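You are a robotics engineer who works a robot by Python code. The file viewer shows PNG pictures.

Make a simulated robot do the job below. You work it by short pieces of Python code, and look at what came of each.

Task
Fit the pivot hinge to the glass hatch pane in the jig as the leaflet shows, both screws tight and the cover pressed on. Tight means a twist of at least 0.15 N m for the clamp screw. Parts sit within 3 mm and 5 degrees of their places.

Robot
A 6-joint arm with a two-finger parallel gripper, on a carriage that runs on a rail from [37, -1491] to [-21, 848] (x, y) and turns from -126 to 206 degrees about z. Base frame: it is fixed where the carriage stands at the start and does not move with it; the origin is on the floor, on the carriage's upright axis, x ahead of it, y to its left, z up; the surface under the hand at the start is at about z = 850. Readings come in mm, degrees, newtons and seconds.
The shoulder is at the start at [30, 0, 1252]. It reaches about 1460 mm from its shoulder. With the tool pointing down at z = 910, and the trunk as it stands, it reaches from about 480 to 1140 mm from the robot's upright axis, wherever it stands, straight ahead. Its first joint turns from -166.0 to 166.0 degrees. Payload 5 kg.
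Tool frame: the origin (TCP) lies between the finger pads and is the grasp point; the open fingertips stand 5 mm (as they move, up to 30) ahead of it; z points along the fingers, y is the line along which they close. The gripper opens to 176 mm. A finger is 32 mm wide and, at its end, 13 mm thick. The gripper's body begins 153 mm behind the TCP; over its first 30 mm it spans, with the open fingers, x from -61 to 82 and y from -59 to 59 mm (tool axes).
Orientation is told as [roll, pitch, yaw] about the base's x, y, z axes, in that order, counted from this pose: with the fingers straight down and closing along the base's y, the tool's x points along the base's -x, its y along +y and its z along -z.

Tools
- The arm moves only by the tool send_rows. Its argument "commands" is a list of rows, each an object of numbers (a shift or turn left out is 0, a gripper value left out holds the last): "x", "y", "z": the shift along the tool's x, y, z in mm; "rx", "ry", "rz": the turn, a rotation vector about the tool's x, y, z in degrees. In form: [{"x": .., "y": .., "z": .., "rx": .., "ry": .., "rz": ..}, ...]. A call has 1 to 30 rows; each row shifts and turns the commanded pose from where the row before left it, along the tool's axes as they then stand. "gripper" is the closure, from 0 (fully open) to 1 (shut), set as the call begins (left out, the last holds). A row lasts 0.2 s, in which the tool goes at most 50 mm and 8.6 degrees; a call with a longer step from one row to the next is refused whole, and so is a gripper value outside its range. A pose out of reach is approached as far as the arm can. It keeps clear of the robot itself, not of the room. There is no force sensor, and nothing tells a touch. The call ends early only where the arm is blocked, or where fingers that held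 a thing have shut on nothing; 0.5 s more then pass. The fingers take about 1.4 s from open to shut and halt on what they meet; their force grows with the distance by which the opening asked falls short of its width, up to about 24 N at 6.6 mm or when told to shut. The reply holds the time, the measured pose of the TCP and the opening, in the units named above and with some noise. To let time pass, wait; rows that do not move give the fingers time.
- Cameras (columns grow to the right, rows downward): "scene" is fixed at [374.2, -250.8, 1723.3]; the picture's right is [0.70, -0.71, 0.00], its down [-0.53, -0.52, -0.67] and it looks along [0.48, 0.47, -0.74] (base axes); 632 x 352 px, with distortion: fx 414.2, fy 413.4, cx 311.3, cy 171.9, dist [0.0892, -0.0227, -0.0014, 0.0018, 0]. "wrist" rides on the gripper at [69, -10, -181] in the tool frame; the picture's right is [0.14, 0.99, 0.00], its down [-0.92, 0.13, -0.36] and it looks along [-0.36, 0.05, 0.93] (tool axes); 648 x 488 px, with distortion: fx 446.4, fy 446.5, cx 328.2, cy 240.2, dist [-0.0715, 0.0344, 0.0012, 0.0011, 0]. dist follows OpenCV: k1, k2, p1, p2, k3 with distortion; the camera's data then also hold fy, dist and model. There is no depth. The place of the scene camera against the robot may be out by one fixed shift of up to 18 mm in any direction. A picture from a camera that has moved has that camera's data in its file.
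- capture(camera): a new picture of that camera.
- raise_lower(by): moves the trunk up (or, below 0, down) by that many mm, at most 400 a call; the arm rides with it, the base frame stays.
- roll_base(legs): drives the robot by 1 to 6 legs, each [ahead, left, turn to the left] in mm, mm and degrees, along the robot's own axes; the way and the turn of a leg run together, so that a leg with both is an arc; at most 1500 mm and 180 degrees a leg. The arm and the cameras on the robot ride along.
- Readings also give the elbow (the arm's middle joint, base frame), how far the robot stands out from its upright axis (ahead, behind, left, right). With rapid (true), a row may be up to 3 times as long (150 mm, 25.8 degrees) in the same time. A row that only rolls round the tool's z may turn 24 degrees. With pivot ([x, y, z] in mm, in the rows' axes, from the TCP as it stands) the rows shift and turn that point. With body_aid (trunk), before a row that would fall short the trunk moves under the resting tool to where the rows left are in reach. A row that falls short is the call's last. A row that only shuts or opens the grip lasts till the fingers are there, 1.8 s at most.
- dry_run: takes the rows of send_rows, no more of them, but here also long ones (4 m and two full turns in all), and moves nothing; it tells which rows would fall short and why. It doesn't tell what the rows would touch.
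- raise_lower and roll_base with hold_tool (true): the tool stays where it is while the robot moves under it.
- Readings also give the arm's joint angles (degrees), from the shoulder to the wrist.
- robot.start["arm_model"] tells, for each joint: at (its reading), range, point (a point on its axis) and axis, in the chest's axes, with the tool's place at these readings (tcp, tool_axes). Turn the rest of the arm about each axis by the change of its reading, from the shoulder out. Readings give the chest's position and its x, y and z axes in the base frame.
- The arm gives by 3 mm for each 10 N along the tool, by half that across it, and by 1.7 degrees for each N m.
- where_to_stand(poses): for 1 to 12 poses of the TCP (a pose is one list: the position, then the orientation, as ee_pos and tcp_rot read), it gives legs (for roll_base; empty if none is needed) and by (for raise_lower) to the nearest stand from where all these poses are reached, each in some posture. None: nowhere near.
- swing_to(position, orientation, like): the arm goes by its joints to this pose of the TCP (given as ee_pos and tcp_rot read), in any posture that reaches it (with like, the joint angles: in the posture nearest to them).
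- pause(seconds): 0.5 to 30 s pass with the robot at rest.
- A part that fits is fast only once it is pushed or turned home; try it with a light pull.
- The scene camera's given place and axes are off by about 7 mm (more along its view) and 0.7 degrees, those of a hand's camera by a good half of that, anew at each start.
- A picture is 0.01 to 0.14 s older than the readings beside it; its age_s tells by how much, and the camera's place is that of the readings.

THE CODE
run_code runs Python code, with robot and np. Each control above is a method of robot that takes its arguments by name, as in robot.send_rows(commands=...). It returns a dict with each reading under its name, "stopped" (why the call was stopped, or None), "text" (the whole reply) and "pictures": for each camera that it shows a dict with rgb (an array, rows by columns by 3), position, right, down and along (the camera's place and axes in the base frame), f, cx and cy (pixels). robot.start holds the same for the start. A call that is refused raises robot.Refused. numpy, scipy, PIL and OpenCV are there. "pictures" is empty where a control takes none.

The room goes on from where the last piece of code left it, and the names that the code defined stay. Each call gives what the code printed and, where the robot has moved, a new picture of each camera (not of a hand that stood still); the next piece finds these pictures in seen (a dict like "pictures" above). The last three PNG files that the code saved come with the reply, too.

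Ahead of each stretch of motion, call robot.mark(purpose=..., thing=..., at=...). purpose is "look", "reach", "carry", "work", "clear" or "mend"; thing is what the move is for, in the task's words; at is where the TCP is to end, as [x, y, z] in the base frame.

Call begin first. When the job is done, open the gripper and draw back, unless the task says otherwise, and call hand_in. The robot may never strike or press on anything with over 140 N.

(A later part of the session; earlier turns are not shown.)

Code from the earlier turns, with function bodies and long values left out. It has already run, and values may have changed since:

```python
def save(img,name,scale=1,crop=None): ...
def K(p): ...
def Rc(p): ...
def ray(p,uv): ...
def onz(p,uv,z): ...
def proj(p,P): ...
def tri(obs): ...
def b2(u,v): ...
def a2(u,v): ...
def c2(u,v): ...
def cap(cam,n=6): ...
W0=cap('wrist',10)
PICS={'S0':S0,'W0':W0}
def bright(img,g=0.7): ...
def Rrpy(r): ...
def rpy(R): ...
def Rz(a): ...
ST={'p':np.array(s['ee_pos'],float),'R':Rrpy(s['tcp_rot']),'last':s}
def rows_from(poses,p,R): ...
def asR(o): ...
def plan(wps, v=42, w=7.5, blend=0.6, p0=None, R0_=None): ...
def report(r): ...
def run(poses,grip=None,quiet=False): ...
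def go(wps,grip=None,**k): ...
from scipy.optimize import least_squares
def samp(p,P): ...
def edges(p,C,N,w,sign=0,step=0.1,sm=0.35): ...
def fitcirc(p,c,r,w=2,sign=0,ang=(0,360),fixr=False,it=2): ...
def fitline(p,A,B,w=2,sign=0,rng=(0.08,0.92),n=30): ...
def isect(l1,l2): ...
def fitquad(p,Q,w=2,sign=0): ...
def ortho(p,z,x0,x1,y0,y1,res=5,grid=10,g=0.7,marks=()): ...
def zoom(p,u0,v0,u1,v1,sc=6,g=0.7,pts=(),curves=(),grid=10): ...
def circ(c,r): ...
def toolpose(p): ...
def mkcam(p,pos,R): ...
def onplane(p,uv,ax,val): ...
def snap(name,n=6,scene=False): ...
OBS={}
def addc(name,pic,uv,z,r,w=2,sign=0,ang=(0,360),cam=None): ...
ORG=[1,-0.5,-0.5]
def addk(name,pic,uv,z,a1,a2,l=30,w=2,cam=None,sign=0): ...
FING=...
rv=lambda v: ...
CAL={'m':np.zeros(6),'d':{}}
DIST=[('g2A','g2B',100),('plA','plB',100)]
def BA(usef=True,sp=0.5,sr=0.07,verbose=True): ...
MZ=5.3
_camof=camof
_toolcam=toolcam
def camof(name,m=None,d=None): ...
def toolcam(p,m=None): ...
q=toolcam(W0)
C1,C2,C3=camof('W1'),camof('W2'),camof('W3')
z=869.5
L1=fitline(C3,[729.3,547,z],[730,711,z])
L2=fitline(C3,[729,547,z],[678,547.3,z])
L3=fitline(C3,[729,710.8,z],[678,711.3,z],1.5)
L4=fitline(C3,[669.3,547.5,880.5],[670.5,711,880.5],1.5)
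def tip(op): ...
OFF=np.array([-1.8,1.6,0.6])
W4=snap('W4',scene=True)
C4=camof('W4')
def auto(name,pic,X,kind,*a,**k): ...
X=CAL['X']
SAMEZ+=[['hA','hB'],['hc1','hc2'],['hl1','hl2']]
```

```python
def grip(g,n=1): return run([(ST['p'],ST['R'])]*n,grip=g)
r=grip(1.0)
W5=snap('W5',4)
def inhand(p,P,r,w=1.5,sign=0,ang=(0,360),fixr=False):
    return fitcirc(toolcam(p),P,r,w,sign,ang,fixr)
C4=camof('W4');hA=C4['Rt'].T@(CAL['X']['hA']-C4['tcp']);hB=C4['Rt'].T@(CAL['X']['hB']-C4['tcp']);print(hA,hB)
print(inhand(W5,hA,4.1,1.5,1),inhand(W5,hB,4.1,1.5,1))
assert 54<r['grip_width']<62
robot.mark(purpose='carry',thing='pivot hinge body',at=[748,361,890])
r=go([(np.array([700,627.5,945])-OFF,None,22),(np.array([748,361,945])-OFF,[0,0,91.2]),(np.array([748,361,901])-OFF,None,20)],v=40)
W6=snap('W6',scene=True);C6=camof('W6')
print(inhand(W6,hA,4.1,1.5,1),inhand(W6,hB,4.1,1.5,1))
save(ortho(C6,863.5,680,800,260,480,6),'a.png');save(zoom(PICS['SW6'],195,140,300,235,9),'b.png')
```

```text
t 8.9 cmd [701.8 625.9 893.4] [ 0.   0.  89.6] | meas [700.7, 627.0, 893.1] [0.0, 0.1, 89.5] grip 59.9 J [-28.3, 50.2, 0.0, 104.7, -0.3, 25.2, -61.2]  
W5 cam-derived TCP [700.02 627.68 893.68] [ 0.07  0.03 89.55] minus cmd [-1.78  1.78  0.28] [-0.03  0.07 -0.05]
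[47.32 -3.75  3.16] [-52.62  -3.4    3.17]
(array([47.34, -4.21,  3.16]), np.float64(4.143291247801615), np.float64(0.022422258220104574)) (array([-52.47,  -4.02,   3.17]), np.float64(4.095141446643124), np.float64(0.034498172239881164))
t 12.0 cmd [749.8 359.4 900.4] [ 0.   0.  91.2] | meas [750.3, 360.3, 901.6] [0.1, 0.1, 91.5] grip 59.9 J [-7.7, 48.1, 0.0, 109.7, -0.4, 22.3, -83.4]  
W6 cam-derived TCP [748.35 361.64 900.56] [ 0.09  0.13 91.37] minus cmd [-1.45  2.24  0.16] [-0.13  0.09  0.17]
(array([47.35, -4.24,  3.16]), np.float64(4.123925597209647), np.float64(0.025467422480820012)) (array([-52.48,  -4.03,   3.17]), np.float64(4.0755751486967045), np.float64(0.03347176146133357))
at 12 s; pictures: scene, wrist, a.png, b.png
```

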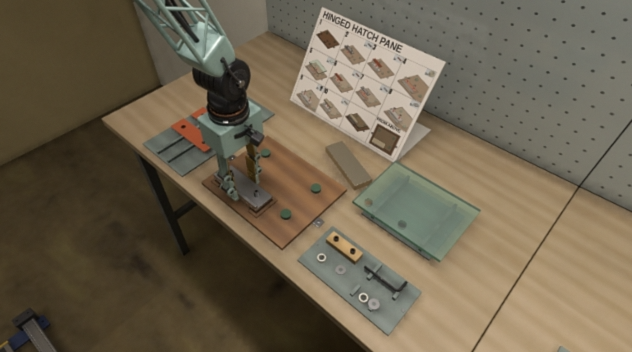

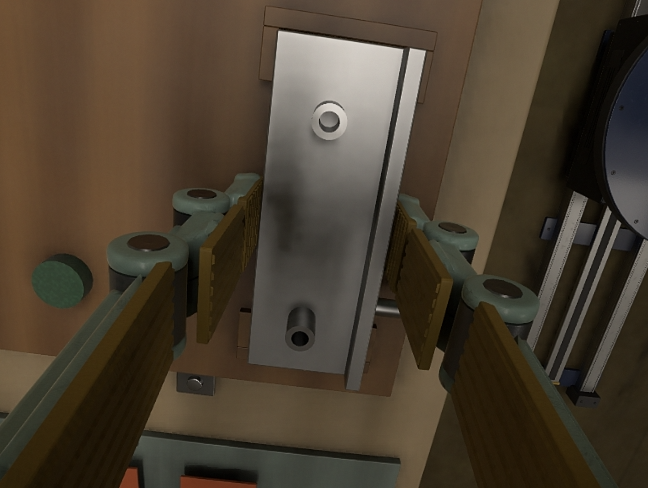

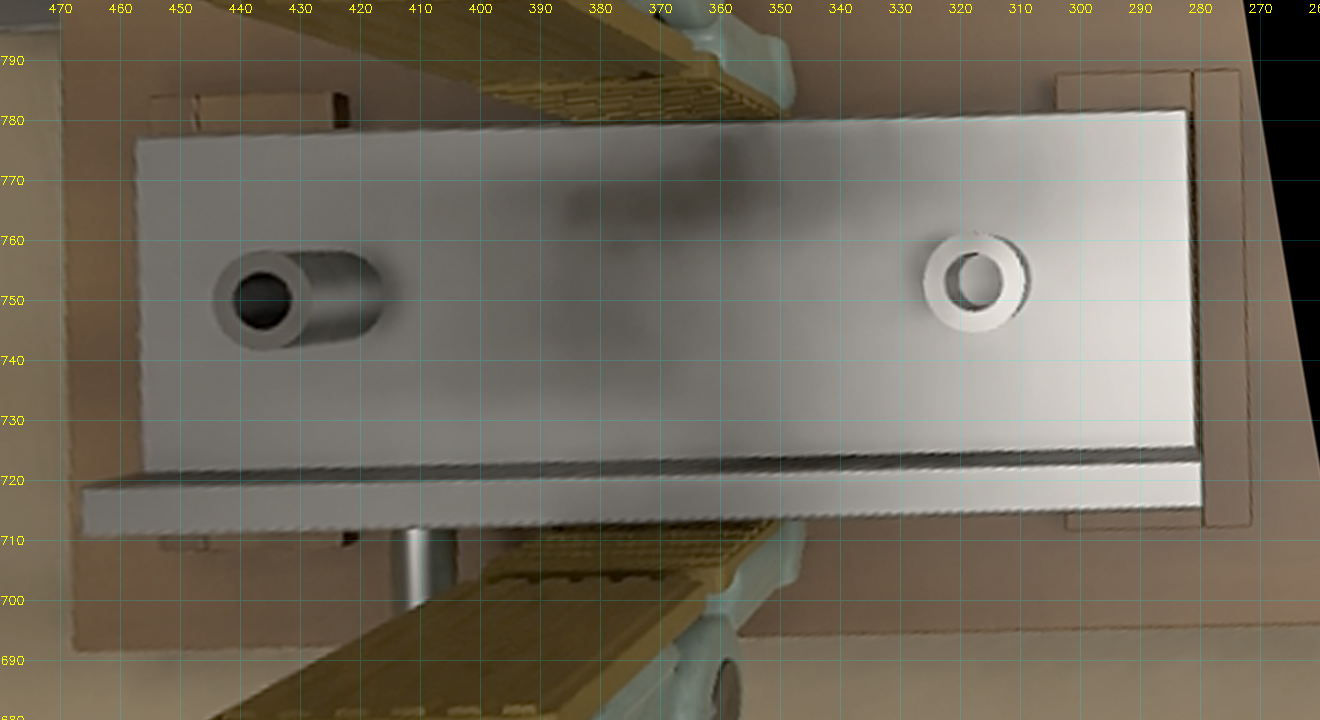

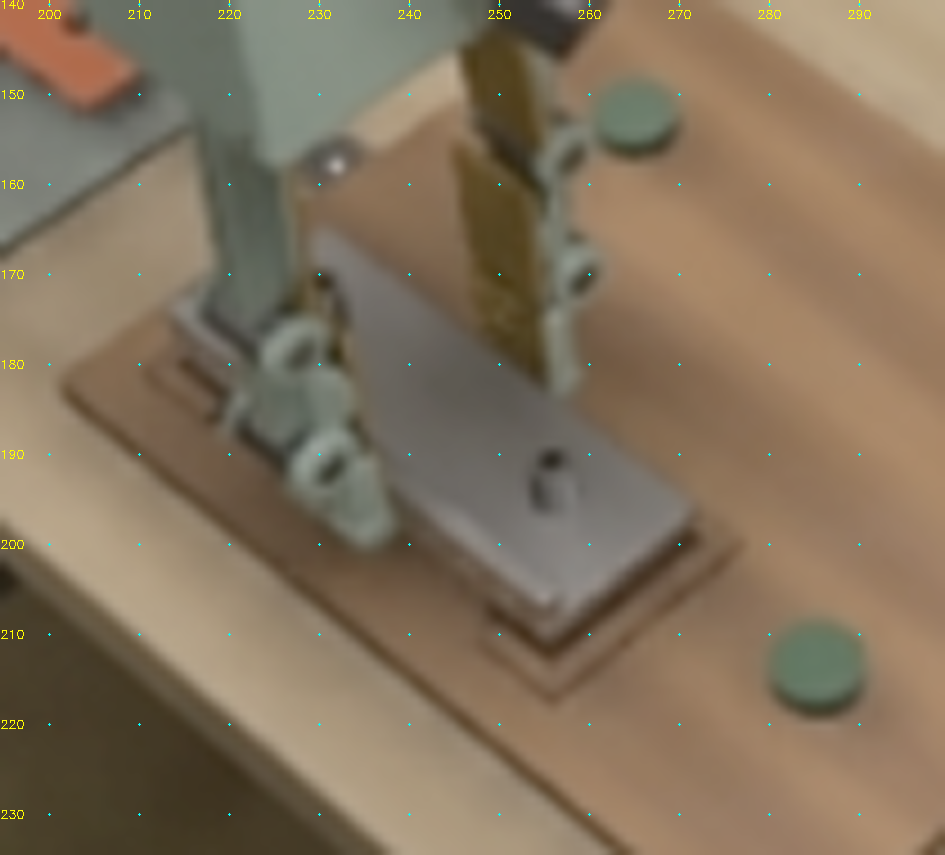

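```python
p=ST['p']+[-0.1,-0.9,0]
r=go([([p[0],p[1],897],[0,0,91.02],6),([p[0],p[1],890.3],None,5)])
W7=snap('W7',scene=True);C7=camof('W7')
print(inhand(W7,hA,4.1,1.5,1),inhand(W7,hB,4.1,1.5,1))
save(ortho(C7,863.5,680,800,260,480,6),'a.png');save(zoom(PICS['SW7'],195,140,300,235,9),'b.png')
```

```text
t 13.0 cmd [749.7 358.5 890.3] [ 0.    0.   91.02] | meas [749.4, 358.2, 891.3] [-0.2, 0.0, 91.0] grip 59.9 J [-7.5, 48.8, 0.0, 109.8, 0.0, 21.3, -83.7]  
W7 cam-derived TCP [749.93 359.99 891.66] [-0.04 -0.06 91.07] minus cmd [0.23 1.49 1.36] [ 0.06 -0.04  0.05]
(array([47.35, -4.24,  3.16]), np.float64(4.12325889469723), np.float64(0.021294062814661174)) (array([-52.48,  -4.03,   3.17]), np.float64(4.072618051014056), np.float64(0.04041418139925801))
at 13 s; pictures: scene, wrist, a.png, b.png
```

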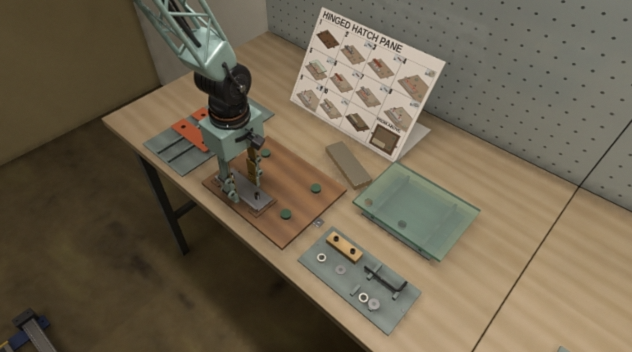

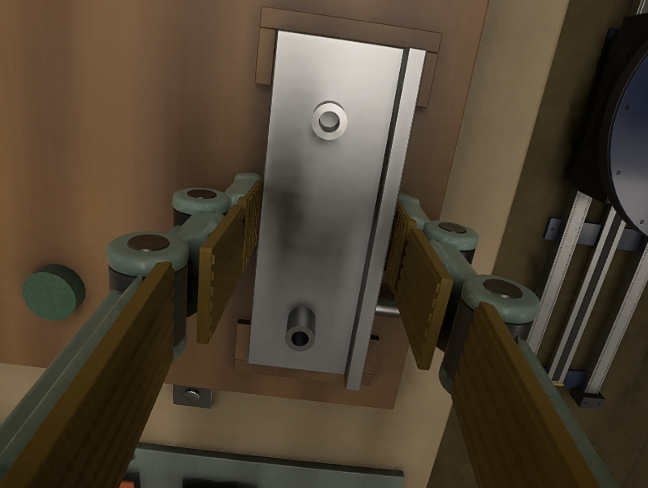

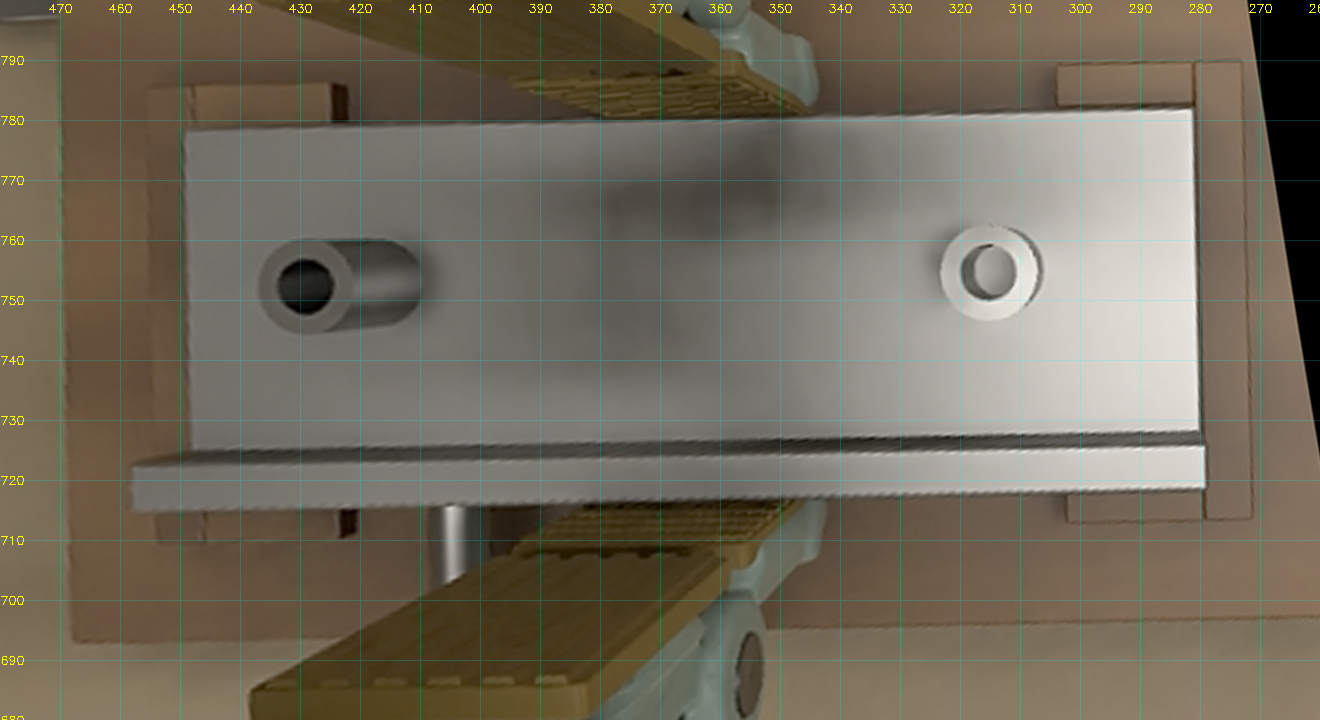

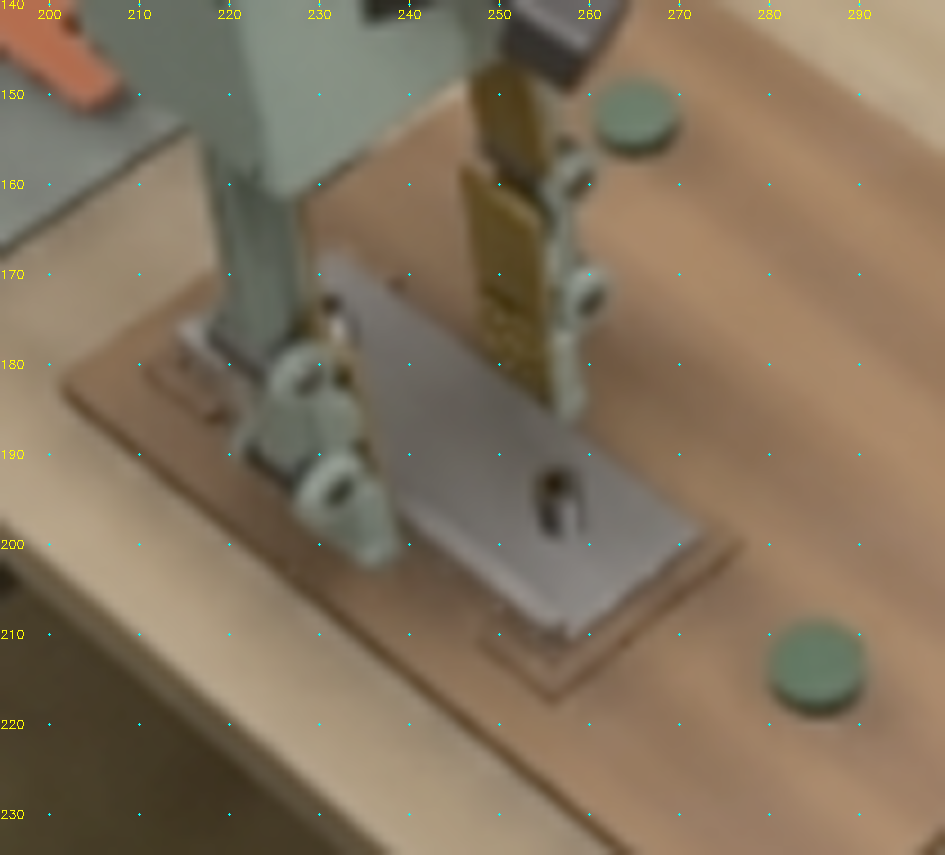

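```python
for c in (C6,C7): print(fitcirc(c,CAL['X']['pad3']+[1,0,0],14,2,[1,-1.3,0]))
robot.mark(purpose='clear',thing='pivot hinge body',at=[748,360,940])
grip(0.58)
W8=snap('W8')
print(inhand(W8,hA,4.1,1.5,1),inhand(W8,hB,4.1,1.5,1))
OFF=np.array([-1.5,1.8,0.4])
robot.mark(purpose='reach',thing='first gasket',at=[785,633,872])
p=ST['p']
r=go([([p[0],p[1],945],None,30),(np.array([785.1,632.8,935])-OFF,[0,0,1.55]),(np.array([785.1,632.8,900])-OFF,None,25)],grip=0,w=8.4)
W9=snap('W9',scene=True);C9=camof('W9')
save(ortho(C9,865.5,740,970,530,730,5),'a.png')
```

```text
(array([880.4 , 421.13, 869.93]), np.float64(13.846116929351224), np.float64(0.06362268302154384))
(array([882.38, 421.36, 869.93]), np.float64(13.893439550811506), np.float64(0.05540970575959214))
t 13.7 cmd [749.7 358.5 890.3] [ 0.    0.   91.02] | meas [748.4, 357.6, 890.9] [-0.1, 0.0, 91.0] grip 73.2 J [-7.5, 48.8, 0.0, 109.9, 0.0, 21.3, -83.8]  
W8 cam-derived TCP [748.83 357.61 891.1 ] [-0.1  -0.09 91.04] minus cmd [-0.87 -0.89  0.8 ] [ 0.09 -0.09  0.02]
(array([46.22, -5.07,  3.16]), np.float64(4.108399667405891), np.float64(0.030236726255100876)) (array([-52.75,  -4.65,   3.17]), np.float64(4.022866425884249), np.float64(0.028745279569657223))
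t 17.4 cmd [786.6 631.  899.6] [0.   0.   1.55] | meas [783.8, 632.7, 899.7] [-0.1, 0.0, 1.5] grip 175.8 J [-26.0, 53.6, 0.0, 93.3, -0.1, 33.2, 24.4]  
W9 cam-derived TCP [785.06 630.54 900.21] [-0.12 -0.19  1.4 ] minus cmd [-1.54 -0.46  0.61] [-0.11 -0.2  -0.15]
at 17 s; pictures: scene, wrist, a.png
```

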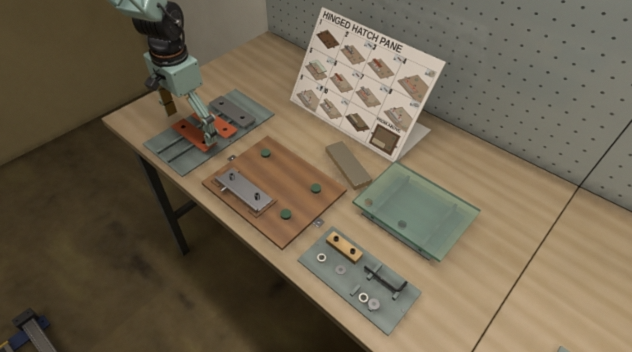

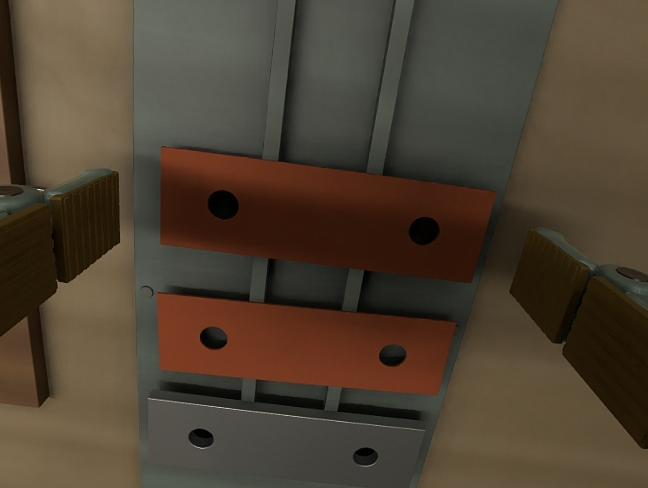

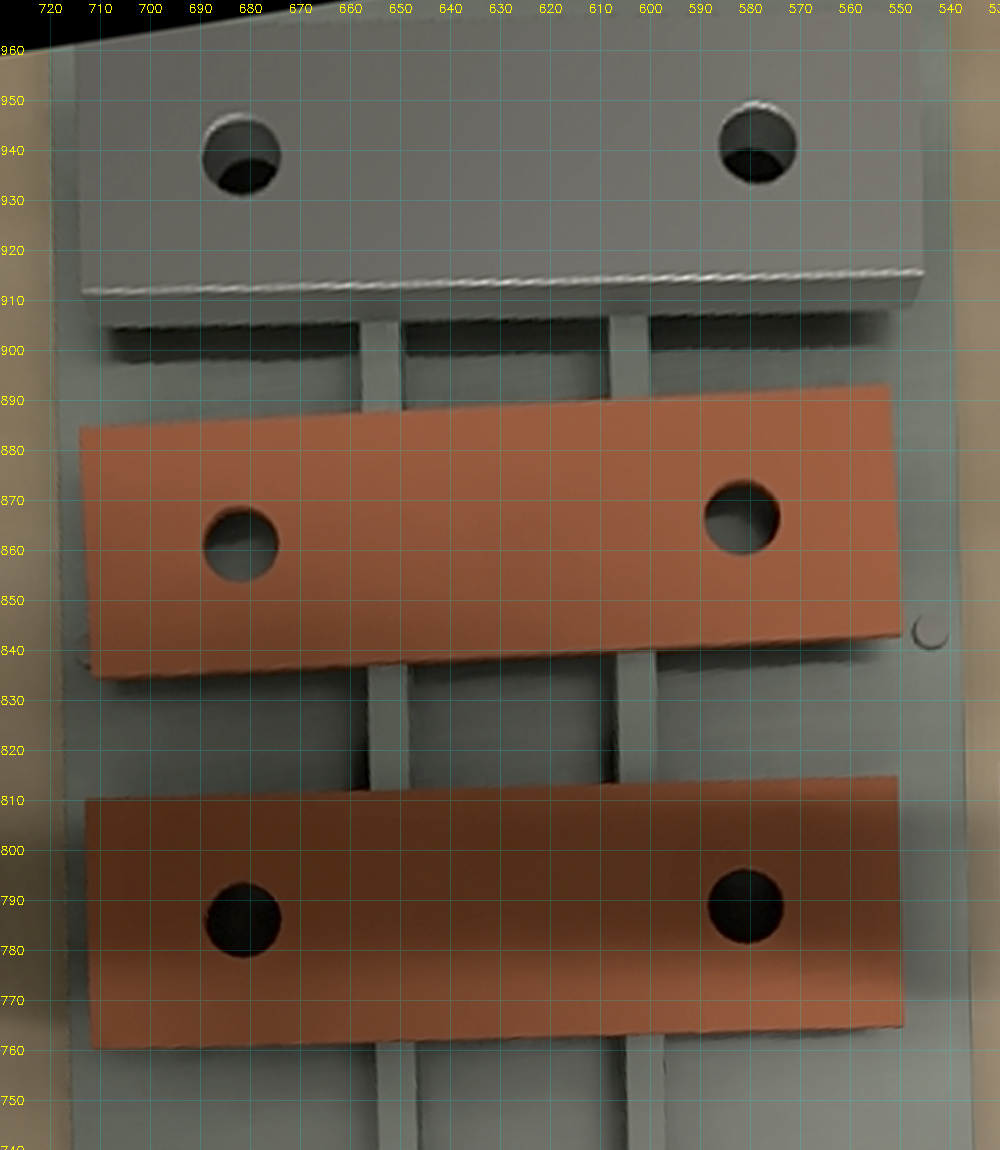

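```python
C8=camof('W8');q=dict(C7);q['rgb']=W8['rgb']
print(fitcirc(q,CAL['X']['pad3']+[1,0,0],14,2,[1,-1.3,0]))
save(np.vstack([ortho(C7,863.5,700,800,260,480,6),ortho(q,863.5,700,800,260,480,6)]),'a.png')
CAL['d']['W9']=np.array([-2.4,1.7,0,0,0,0.]);X=CAL['X']
for n in ('g1A','g2A','g2B'): auto(n,'W9',X[n],'c',7.5,1.5,ORG)
for n in ('plA','plB'): auto(n,'W9',X[n],'c',7.5,1.5,1)
auto('g1c2','W9',X['g1c2'],'k',181.5,91.5,sign=ORG);auto('g2c2','W9',X['g2c2'],'k',183,93,sign=ORG)
for pc in ('W9','W2'): auto('g1B',pc,[783.6,682.9,865.5],'c',7.5,1.5,ORG)
auto('dot2','W9',X['dot2'],'c',3.5,1.2)
SAMEZ[1].append('g1B');DIST.append(('g1A','g1B',100))
for k in [('g1c3','W2'),('hl1','W3'),('hl1','W4'),('hl2','W3'),('hl2','W4')]: OBS.pop(k)
SAMEZ.pop()
BA(True,sp=0.8,sr=0.1)
```

```text
(array([883.6 , 422.96, 869.93]), np.float64(13.803347320921139), np.float64(0.10108626837993917))
g1A W9 [786.3  582.53 865.53] r 7.47 e 0.07 moved [-0.85 -0.22]
g2A W9 [863.92 583.28 865.5 ] r 7.44 e 0.08 moved [-0.64  0.31]
g2B W9 [858.55 683.51 865.5 ] r 7.44 e 0.08 moved [0.1  0.74]
plA W9 [931.78 581.45 871.84] r 7.49 e 0.09 moved [0.   0.35]
plB W9 [929.6  681.5  871.79] r 7.47 e 0.10 moved [0.13 0.88]
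g1c2 W9 [812.4  552.14 865.5 ] e 0.01 0.03 moved [-1.02  0.04]
g2c2 W9 [890.79 553.72 865.41] e 0.04 0.02 moved [-0.6   0.45]
g1B W9 [783.48 682.97 865.5 ] r 7.46 e 0.07 moved [ 0.19 -0.2 ]
g1B W2 [783.2  683.32 865.5 ] r 7.28 e 0.10 moved [0.53 0.04]
dot2 W9 [847.54 541.46 854.74] r 4.06 e 0.09 moved [-0.19 -0.11]
mount [-3.89  2.58 -0.   -0.01  0.42 -0.02] sd [0.43 0.3  4.   0.07 0.09 0.06] rms px 0.1110826698063254 finger 1.1808258629703678 hw,pl,dw [15.79 42.11  2.25] tips {84.0: 29.95, 131.8: 21.39, 176.1: 5.69}
W0 [ 0.69 -0.31  0.24 -0.01 -0.07 -0.03]
W1 [-0.06  0.18  0.27  0.09 -0.02 -0.01]
W2 [ 1.03  0.63  0.02  0.07 -0.12  0.  ]
W3 [-1.   -0.36  0.09  0.02  0.04 -0.09]
W4 [ 0.36 -1.29 -0.12  0.04  0.02 -0.08]
W9 [-1.18  1.09 -0.52 -0.03  0.02 -0.01]
dot1 [768.04 110.12 854.98]; dot2 [848.17 540.76 854.88]; g1A [786.85 582.06 866.08]; g1B [784.08 681.98 866.04]; g1c1 [762.75 550.47 866.02]; g1c2 [812.78 551.79 866.1 ]; g1c3 [758.23 711.83 866.  ]; g2A [864.15 582.69 866.04]; g2B [858.72 682.4  866.  ]; g2c1 [840.82 550.49 866.01]; g2c2 [890.94 553.16 865.92]; hA [703.74 578.76 890.3 ]; hB [704.41 678.7  890.3 ]; hc1 [728.9  546.98 870.81]; hc2 [729.79 709.87 870.81]; jigNL [689.42 471.44 859.5 ]; pad1 [770.78 222.42 869.99]; pad2 [885.53 224.59 869.97]; pad3 [880.96 419.85 869.97]; plA [932.17 580.7  871.9 ]; plB [929.82 680.51 871.86]; tabL [809.62 485.58 855.13]; tabR [817.59 151.56 855.08]; tray2c [831.8  118.43 854.76]; washerA [752.74  22.97 856.27];
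at 17 s; pictures: a.png
```

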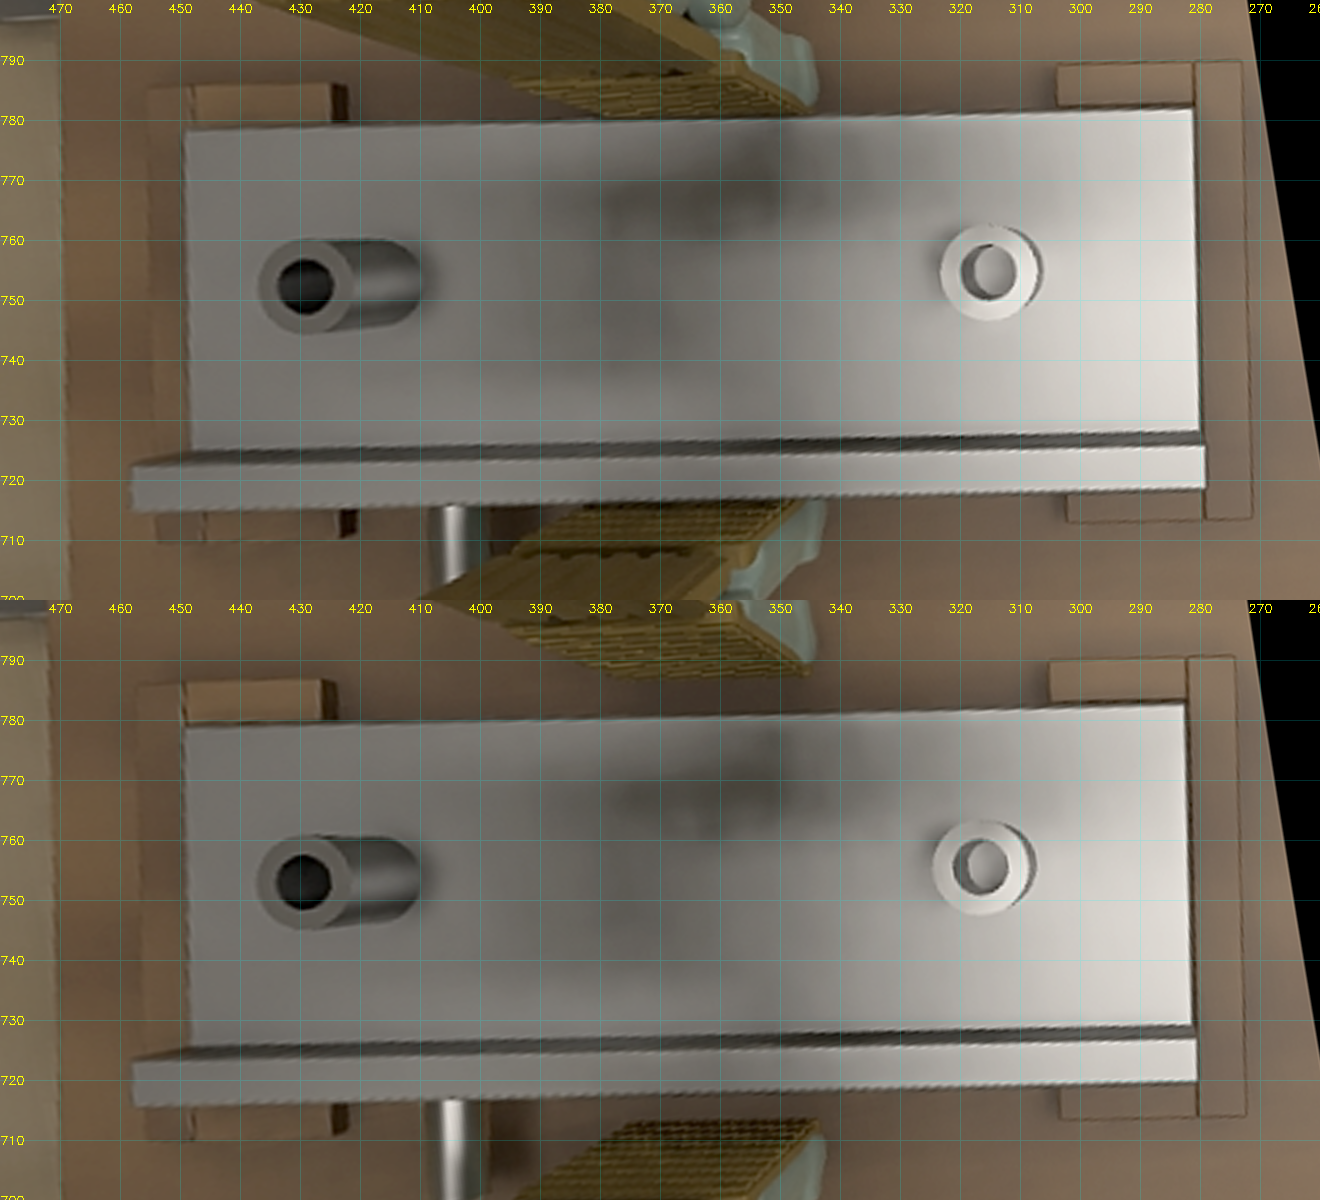

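```python
def g1m(p):
    a=inhand(p,[-1.5,-50,34.2],7.5,2.5,ORG)[0];b=inhand(p,[-1.5,50,34.2],7.5,2.5,ORG)[0];return (a+b)/2,np.linalg.norm(a-b)
print(g1m(W9))
for i in range(3):
    r=robot.pause(seconds=0.5);p=cap('wrist',4);print(r['clock'],r['ee_pos'],toolpose(p)[0],g1m(p))
```

```text
(array([-1.67,  0.46, 34.2 ]), np.float64(100.24523806132966))
17.9 [783.9, 632.6, 899.8] [785.19 630.45 900.28] (array([-1.5 ,  0.47, 34.2 ]), np.float64(100.16140241733048))
18.4 [783.9, 632.7, 899.8] [785.18 630.57 900.27] (array([-1.5 ,  0.43, 34.2 ]), np.float64(100.12034255029899))
18.9 [783.9, 632.6, 899.8] [785.18 630.46 900.27] (array([-1.52,  0.46, 34.2 ]), np.float64(100.15533090232873))
at 19 s; pictures: scene, wrist
```

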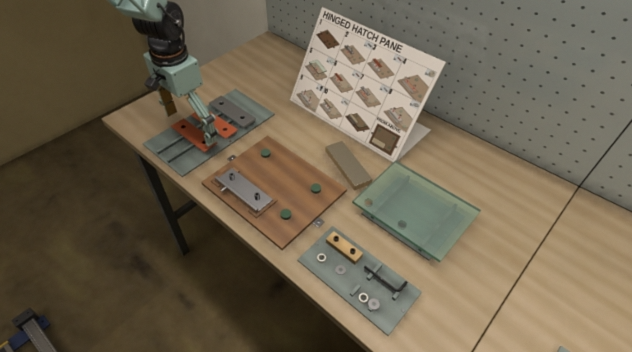

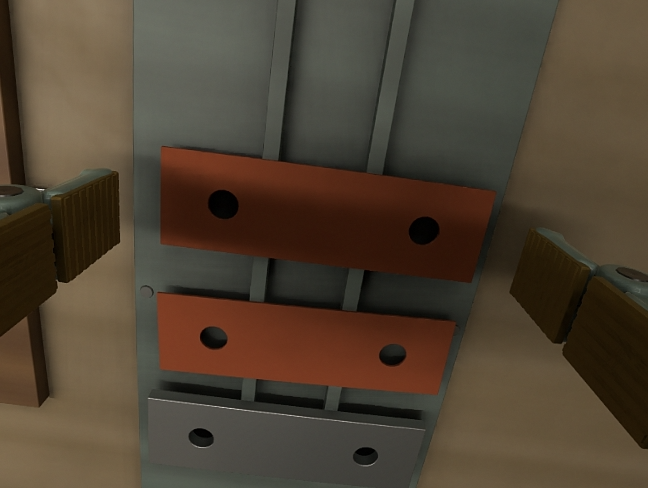

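```python
r=go([(ST['p']+[1.5,0.5,-27],None,12)])
W10=snap('W10')
def holes(p,z,x=0,r=7.5,sign=ORG,w=2.5,y=0):
    tc=toolcam(p);o=tc['position']
    a=inhand(p,[x,y-50,z],r,w,sign)[0];b=inhand(p,[x,y+50,z],r,w,sign)[0];k=100/np.linalg.norm(a-b)
    return o+(a-o)*k,o+(b-o)*k
print(holes(W10,7))
r=grip(1.0)
W11=snap('W11',scene=True);print(holes(W11,7))
```

```text
t 20.0 cmd [788.1 631.5 872.6] [0.   0.   1.55] | meas [787.4, 633.1, 872.3] [0.0, 0.0, 1.5] grip 175.8 J [-25.9, 55.6, 0.0, 92.5, -0.1, 31.8, 24.3]  
W10 cam-derived TCP [786.44 633.8  873.65] [ 0.04 -0.04  1.47] minus cmd [-1.66  2.3   1.05] [ 0.04 -0.03 -0.08]
(array([  1.17, -50.39,   7.19]), array([ 1.42, 49.61,  7.19]))
t 21.4 cmd [788.1 631.5 872.6] [0.   0.   1.55] | meas [787.5, 633.2, 872.5] [-0.1, 0.0, 1.5] grip 161.9 J [-25.9, 55.6, 0.0, 92.6, -0.2, 31.8, 24.4]  
W11 cam-derived TCP [786.44 633.97 873.78] [-0.01 -0.07  1.49] minus cmd [-1.66  2.47  1.18] [-0.01 -0.07 -0.06]
(array([  1.48, -49.97,   7.01]), array([ 1.29, 50.03,  7.01]))
at 21 s; pictures: scene, wrist
```

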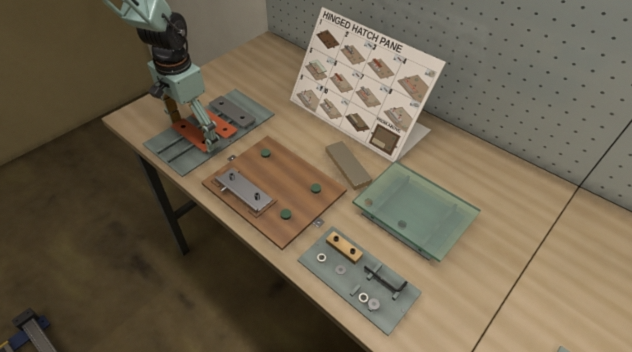

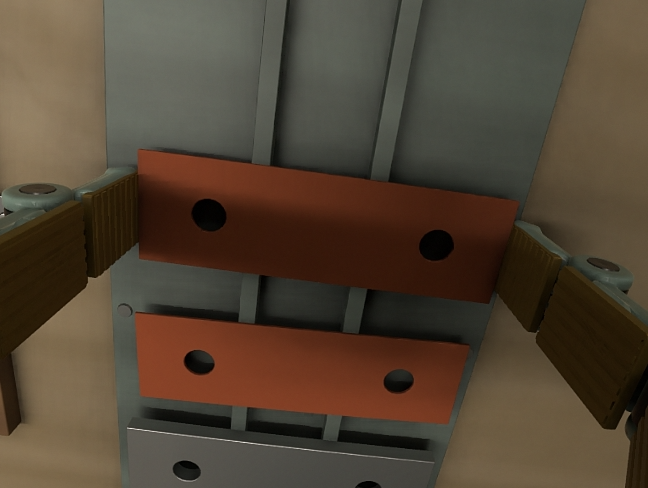

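```python
robot.mark(purpose='carry',thing='first gasket',at=[754,361,880])
OFF=np.array([-1.6,0.4,0.3])
p=ST['p']
r=go([([p[0],p[1],925],None,22),(np.array([753.9,361.1,925])-OFF,[0,0,1.45]),(np.array([753.9,361.1,898.5])-OFF,None,14)],v=40)
W12=snap('W12',10,scene=True);print(holes(W12,7))
save(zoom(W12,100,90,560,320,3,0.5,grid=20),'a.png');save(np.hstack([zoom(W12,180,185,240,245,10,0.5),zoom(W12,405,215,465,275,10,0.5)]),'b.png')
```

```text
t 24.5 cmd [755.5 360.7 898.2] [0.   0.   1.45] | meas [755.4, 360.6, 899.8] [-0.1, 0.0, 1.5] grip 161.9 J [-7.7, 48.4, 0.0, 109.0, -0.3, 22.5, 6.3]  
W12 cam-derived TCP [755.39 361.64 898.5 ] [-0.11 -0.18  1.55] minus cmd [-0.11  0.94  0.3 ] [-0.11 -0.18  0.1 ]
(array([  1.49, -49.95,   6.99]), array([ 1.29, 50.05,  6.99]))
at 25 s; pictures: scene, wrist, a.png, b.png
```

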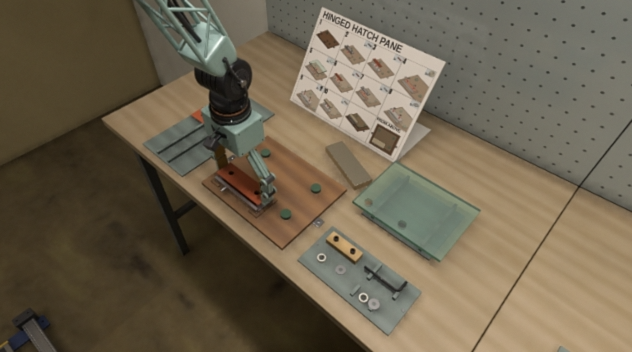

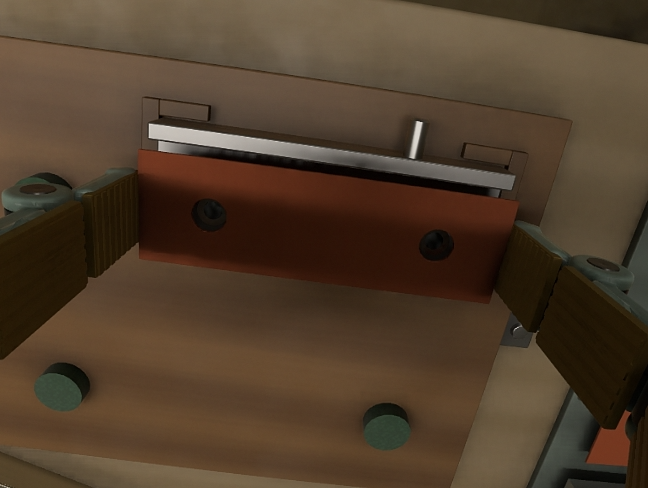

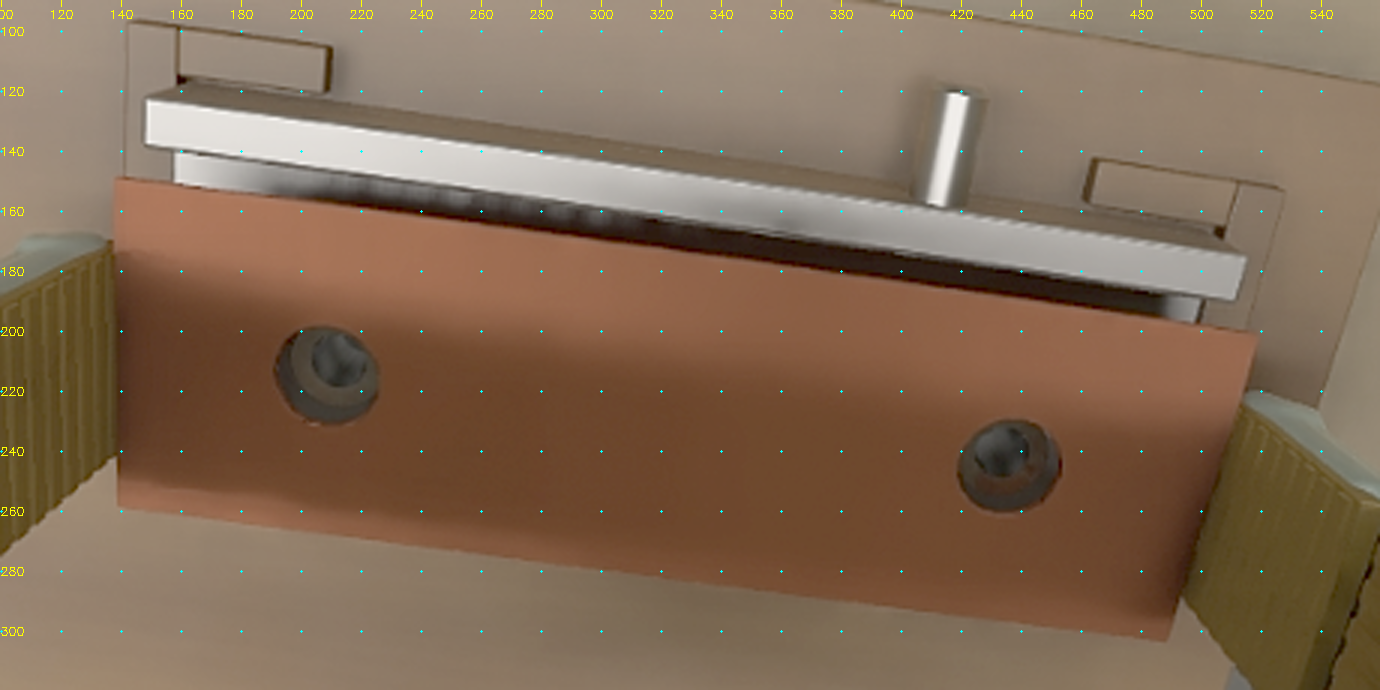

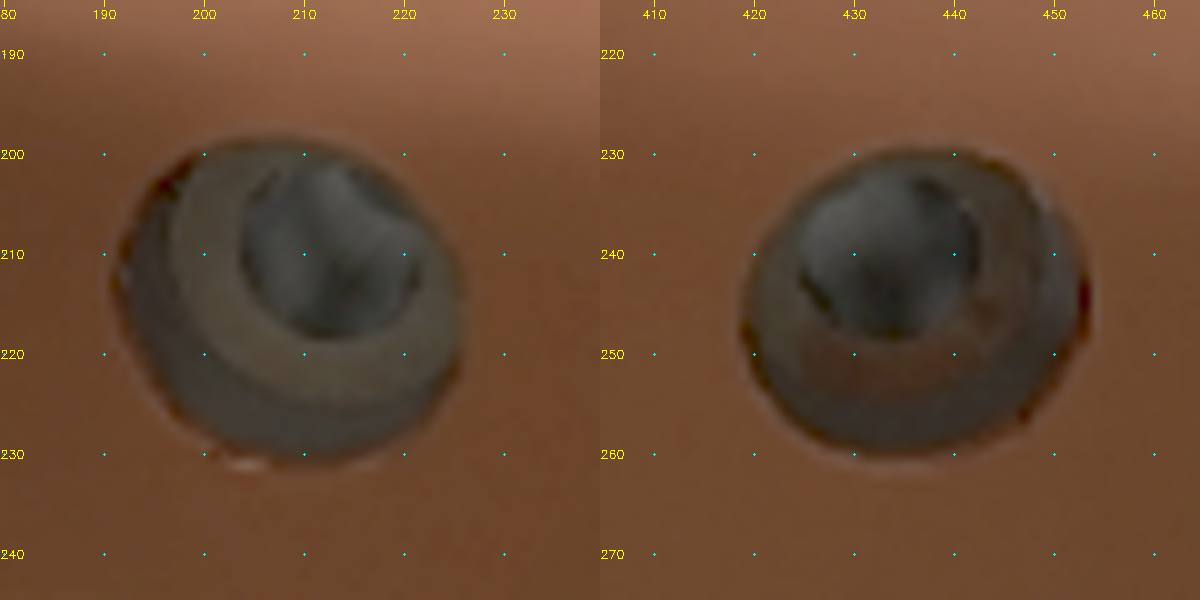

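```python
def pair(p,ua,ub,z,L=100):
    tc=toolcam(p);o=tc['position'];a=onz(tc,ua,z);b=onz(tc,ub,z);k=L/np.linalg.norm(a-b);return o+(a-o)*k,o+(b-o)*k
a,b=pair(W12,(212.7,209.8),(433.6,240.3),12);print(a,b)
tc=toolcam(W12)
a2=fitcirc(tc,a,4.1,0.6,[1,0,-0.8],ang=(90,320),fixr=True)[0];b2_=fitcirc(tc,b,4.1,0.6,[1,0,-0.8],ang=(30,270),fixr=True)[0]
print(pair(W12,proj(tc,a2),proj(tc,b2_),12))
def lip(p,Q,w=1.2):
    tc=toolcam(p);Q,e=fitquad(tc,Q,w,[1,1,1]);return Q
Q=onz(tc,[(148.5,122.5),(514.5,175.5),(511,190),(148,138)],14);Q12=lip(W12,Q);print(Q12,Q12.mean(0),np.linalg.norm(Q12[0]-Q12[1]),np.linalg.norm(Q12[2]-Q12[3]))
C12=camof('W12')
for n in ('pad2','pad3'): print(CAL['X'][n],fitcirc(C12,CAL['X'][n],14,2.5,[1,-1.3,0]))
save(np.hstack([zoom(tc,180,185,240,245,10,0.5,curves=[circ(a,4.1),circ(a,7)]),zoom(tc,405,215,465,275,10,0.5,curves=[circ(b,4.1),circ(b,7)])]),'b.png')
```

```text
[  1.96 -49.67  12.91] [ 1.34 50.33 12.91]
(array([  1.9 , -49.75,  12.84]), array([ 1.45, 50.24, 12.84]))
[[ 36.07 -78.97  14.  ]
 [ 35.7   79.52  14.  ]
 [ 29.    79.43  14.  ]
 [ 30.05 -79.01  14.  ]] [32.7   0.24 14.  ] 158.48812007552314 158.4466041577537
[885.53 224.59 869.97] (array([885.8 , 225.92, 869.97]), np.float64(13.85981207696969), np.float64(0.07142057157169912))
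[880.96 419.85 869.97] (array([881.1 , 420.11, 869.97]), np.float64(13.824490280241893), np.float64(0.08356298945095197))
at 25 s; pictures: b.png
```

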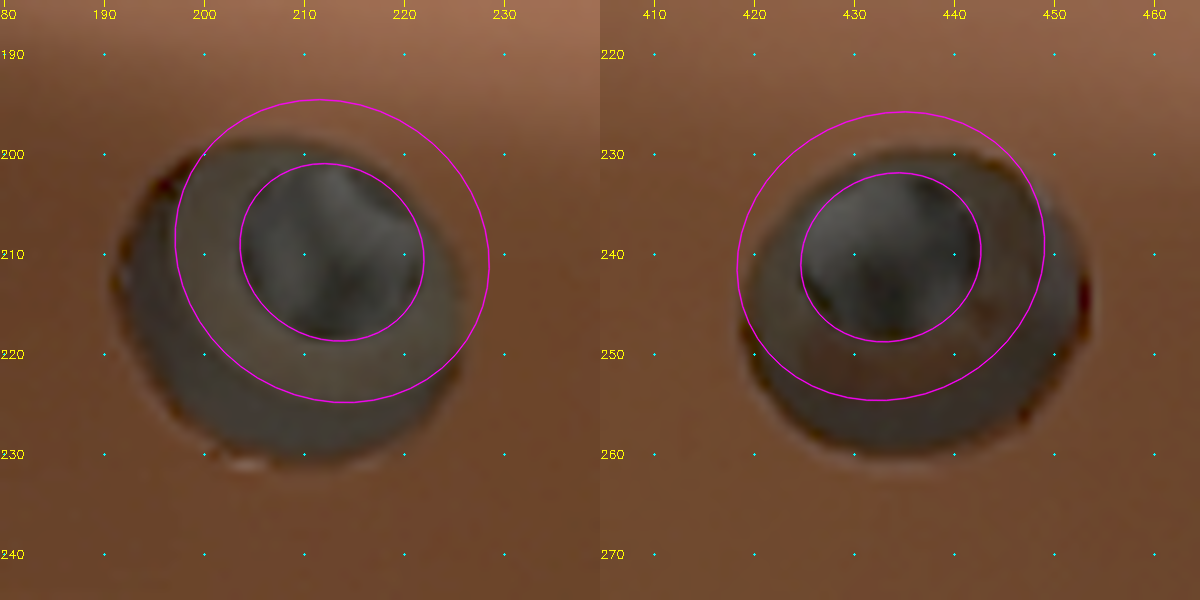

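```python
def nudge(dt,dyaw=0,v=4,grip=None):
    # dt in tool axes
    return go([(ST['p']+ST['R']@np.array(dt,float),Rz(dyaw)@ST['R'],v)],grip=grip)
r=nudge([0.27,0.23,7],-0.19,v=3.5)
W13=snap('W13',10);print(holes(W13,7))
save(np.hstack([zoom(W13,180,185,240,245,10,0.5),zoom(W13,405,215,465,275,10,0.5)]),'b.png')
```

```text
t 25.5 cmd [755.22 360.92 891.2 ] [0.   0.   1.26] | meas [754.6, 360.3, 893.1] [-0.1, 0.0, 1.5] grip 161.9 J [-7.7, 48.9, 0.0, 109.0, -0.1, 22.1, 6.2]  
W13 cam-derived TCP [754.44 360.64 892.3 ] [-0.07 -0.09  1.45] minus cmd [-0.79 -0.28  1.1 ] [-0.07 -0.1   0.19]
(array([  1.32, -49.98,   6.55]), array([ 1.29, 50.02,  6.55]))
at 26 s; pictures: scene, wrist, b.png
```

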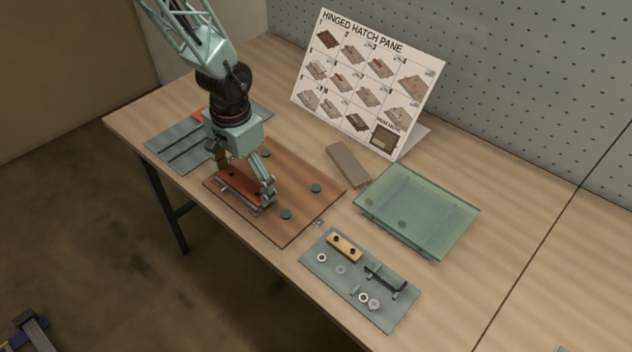

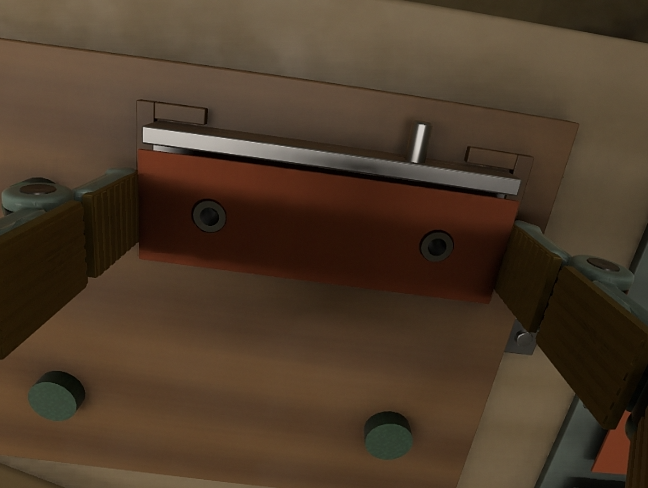

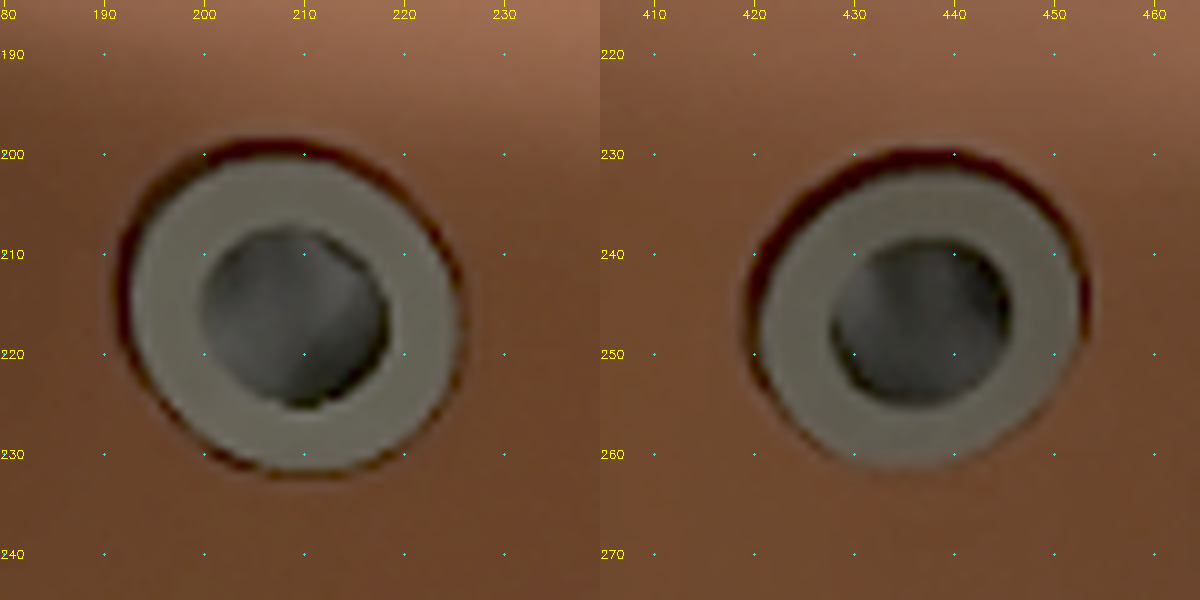

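```python
print(holes(W13,6.7,x=1,r=4.1,sign=1,w=1.2))
r=nudge([-0.3,0.2,14],0,v=5)
W14=snap('W14',8);print(holes(W14,-7,x=1,r=4.1,sign=1,w=1.5))
save(zoom(W14,100,90,560,320,3,0.5,grid=20),'a.png')
```

```text
(array([  1.05, -49.61,   6.4 ]), array([ 0.72, 50.39,  6.4 ]))
t 27.0 cmd [755.52 361.13 877.2 ] [0.   0.   1.26] | meas [754.9, 361.6, 881.2] [-0.2, 0.0, 1.5] grip 161.9 J [-7.8, 49.9, 0.0, 108.9, -0.5, 21.2, 6.6]  
W14 cam-derived TCP [756.01 360.3  880.22] [-0.07 -0.27  1.4 ] minus cmd [ 0.49 -0.83  3.02] [-0.06 -0.27  0.14]
(array([  0.78, -50.14,  -5.7 ]), array([ 0.74, 49.86, -5.7 ]))
at 27 s; pictures: scene, wrist, a.png
```

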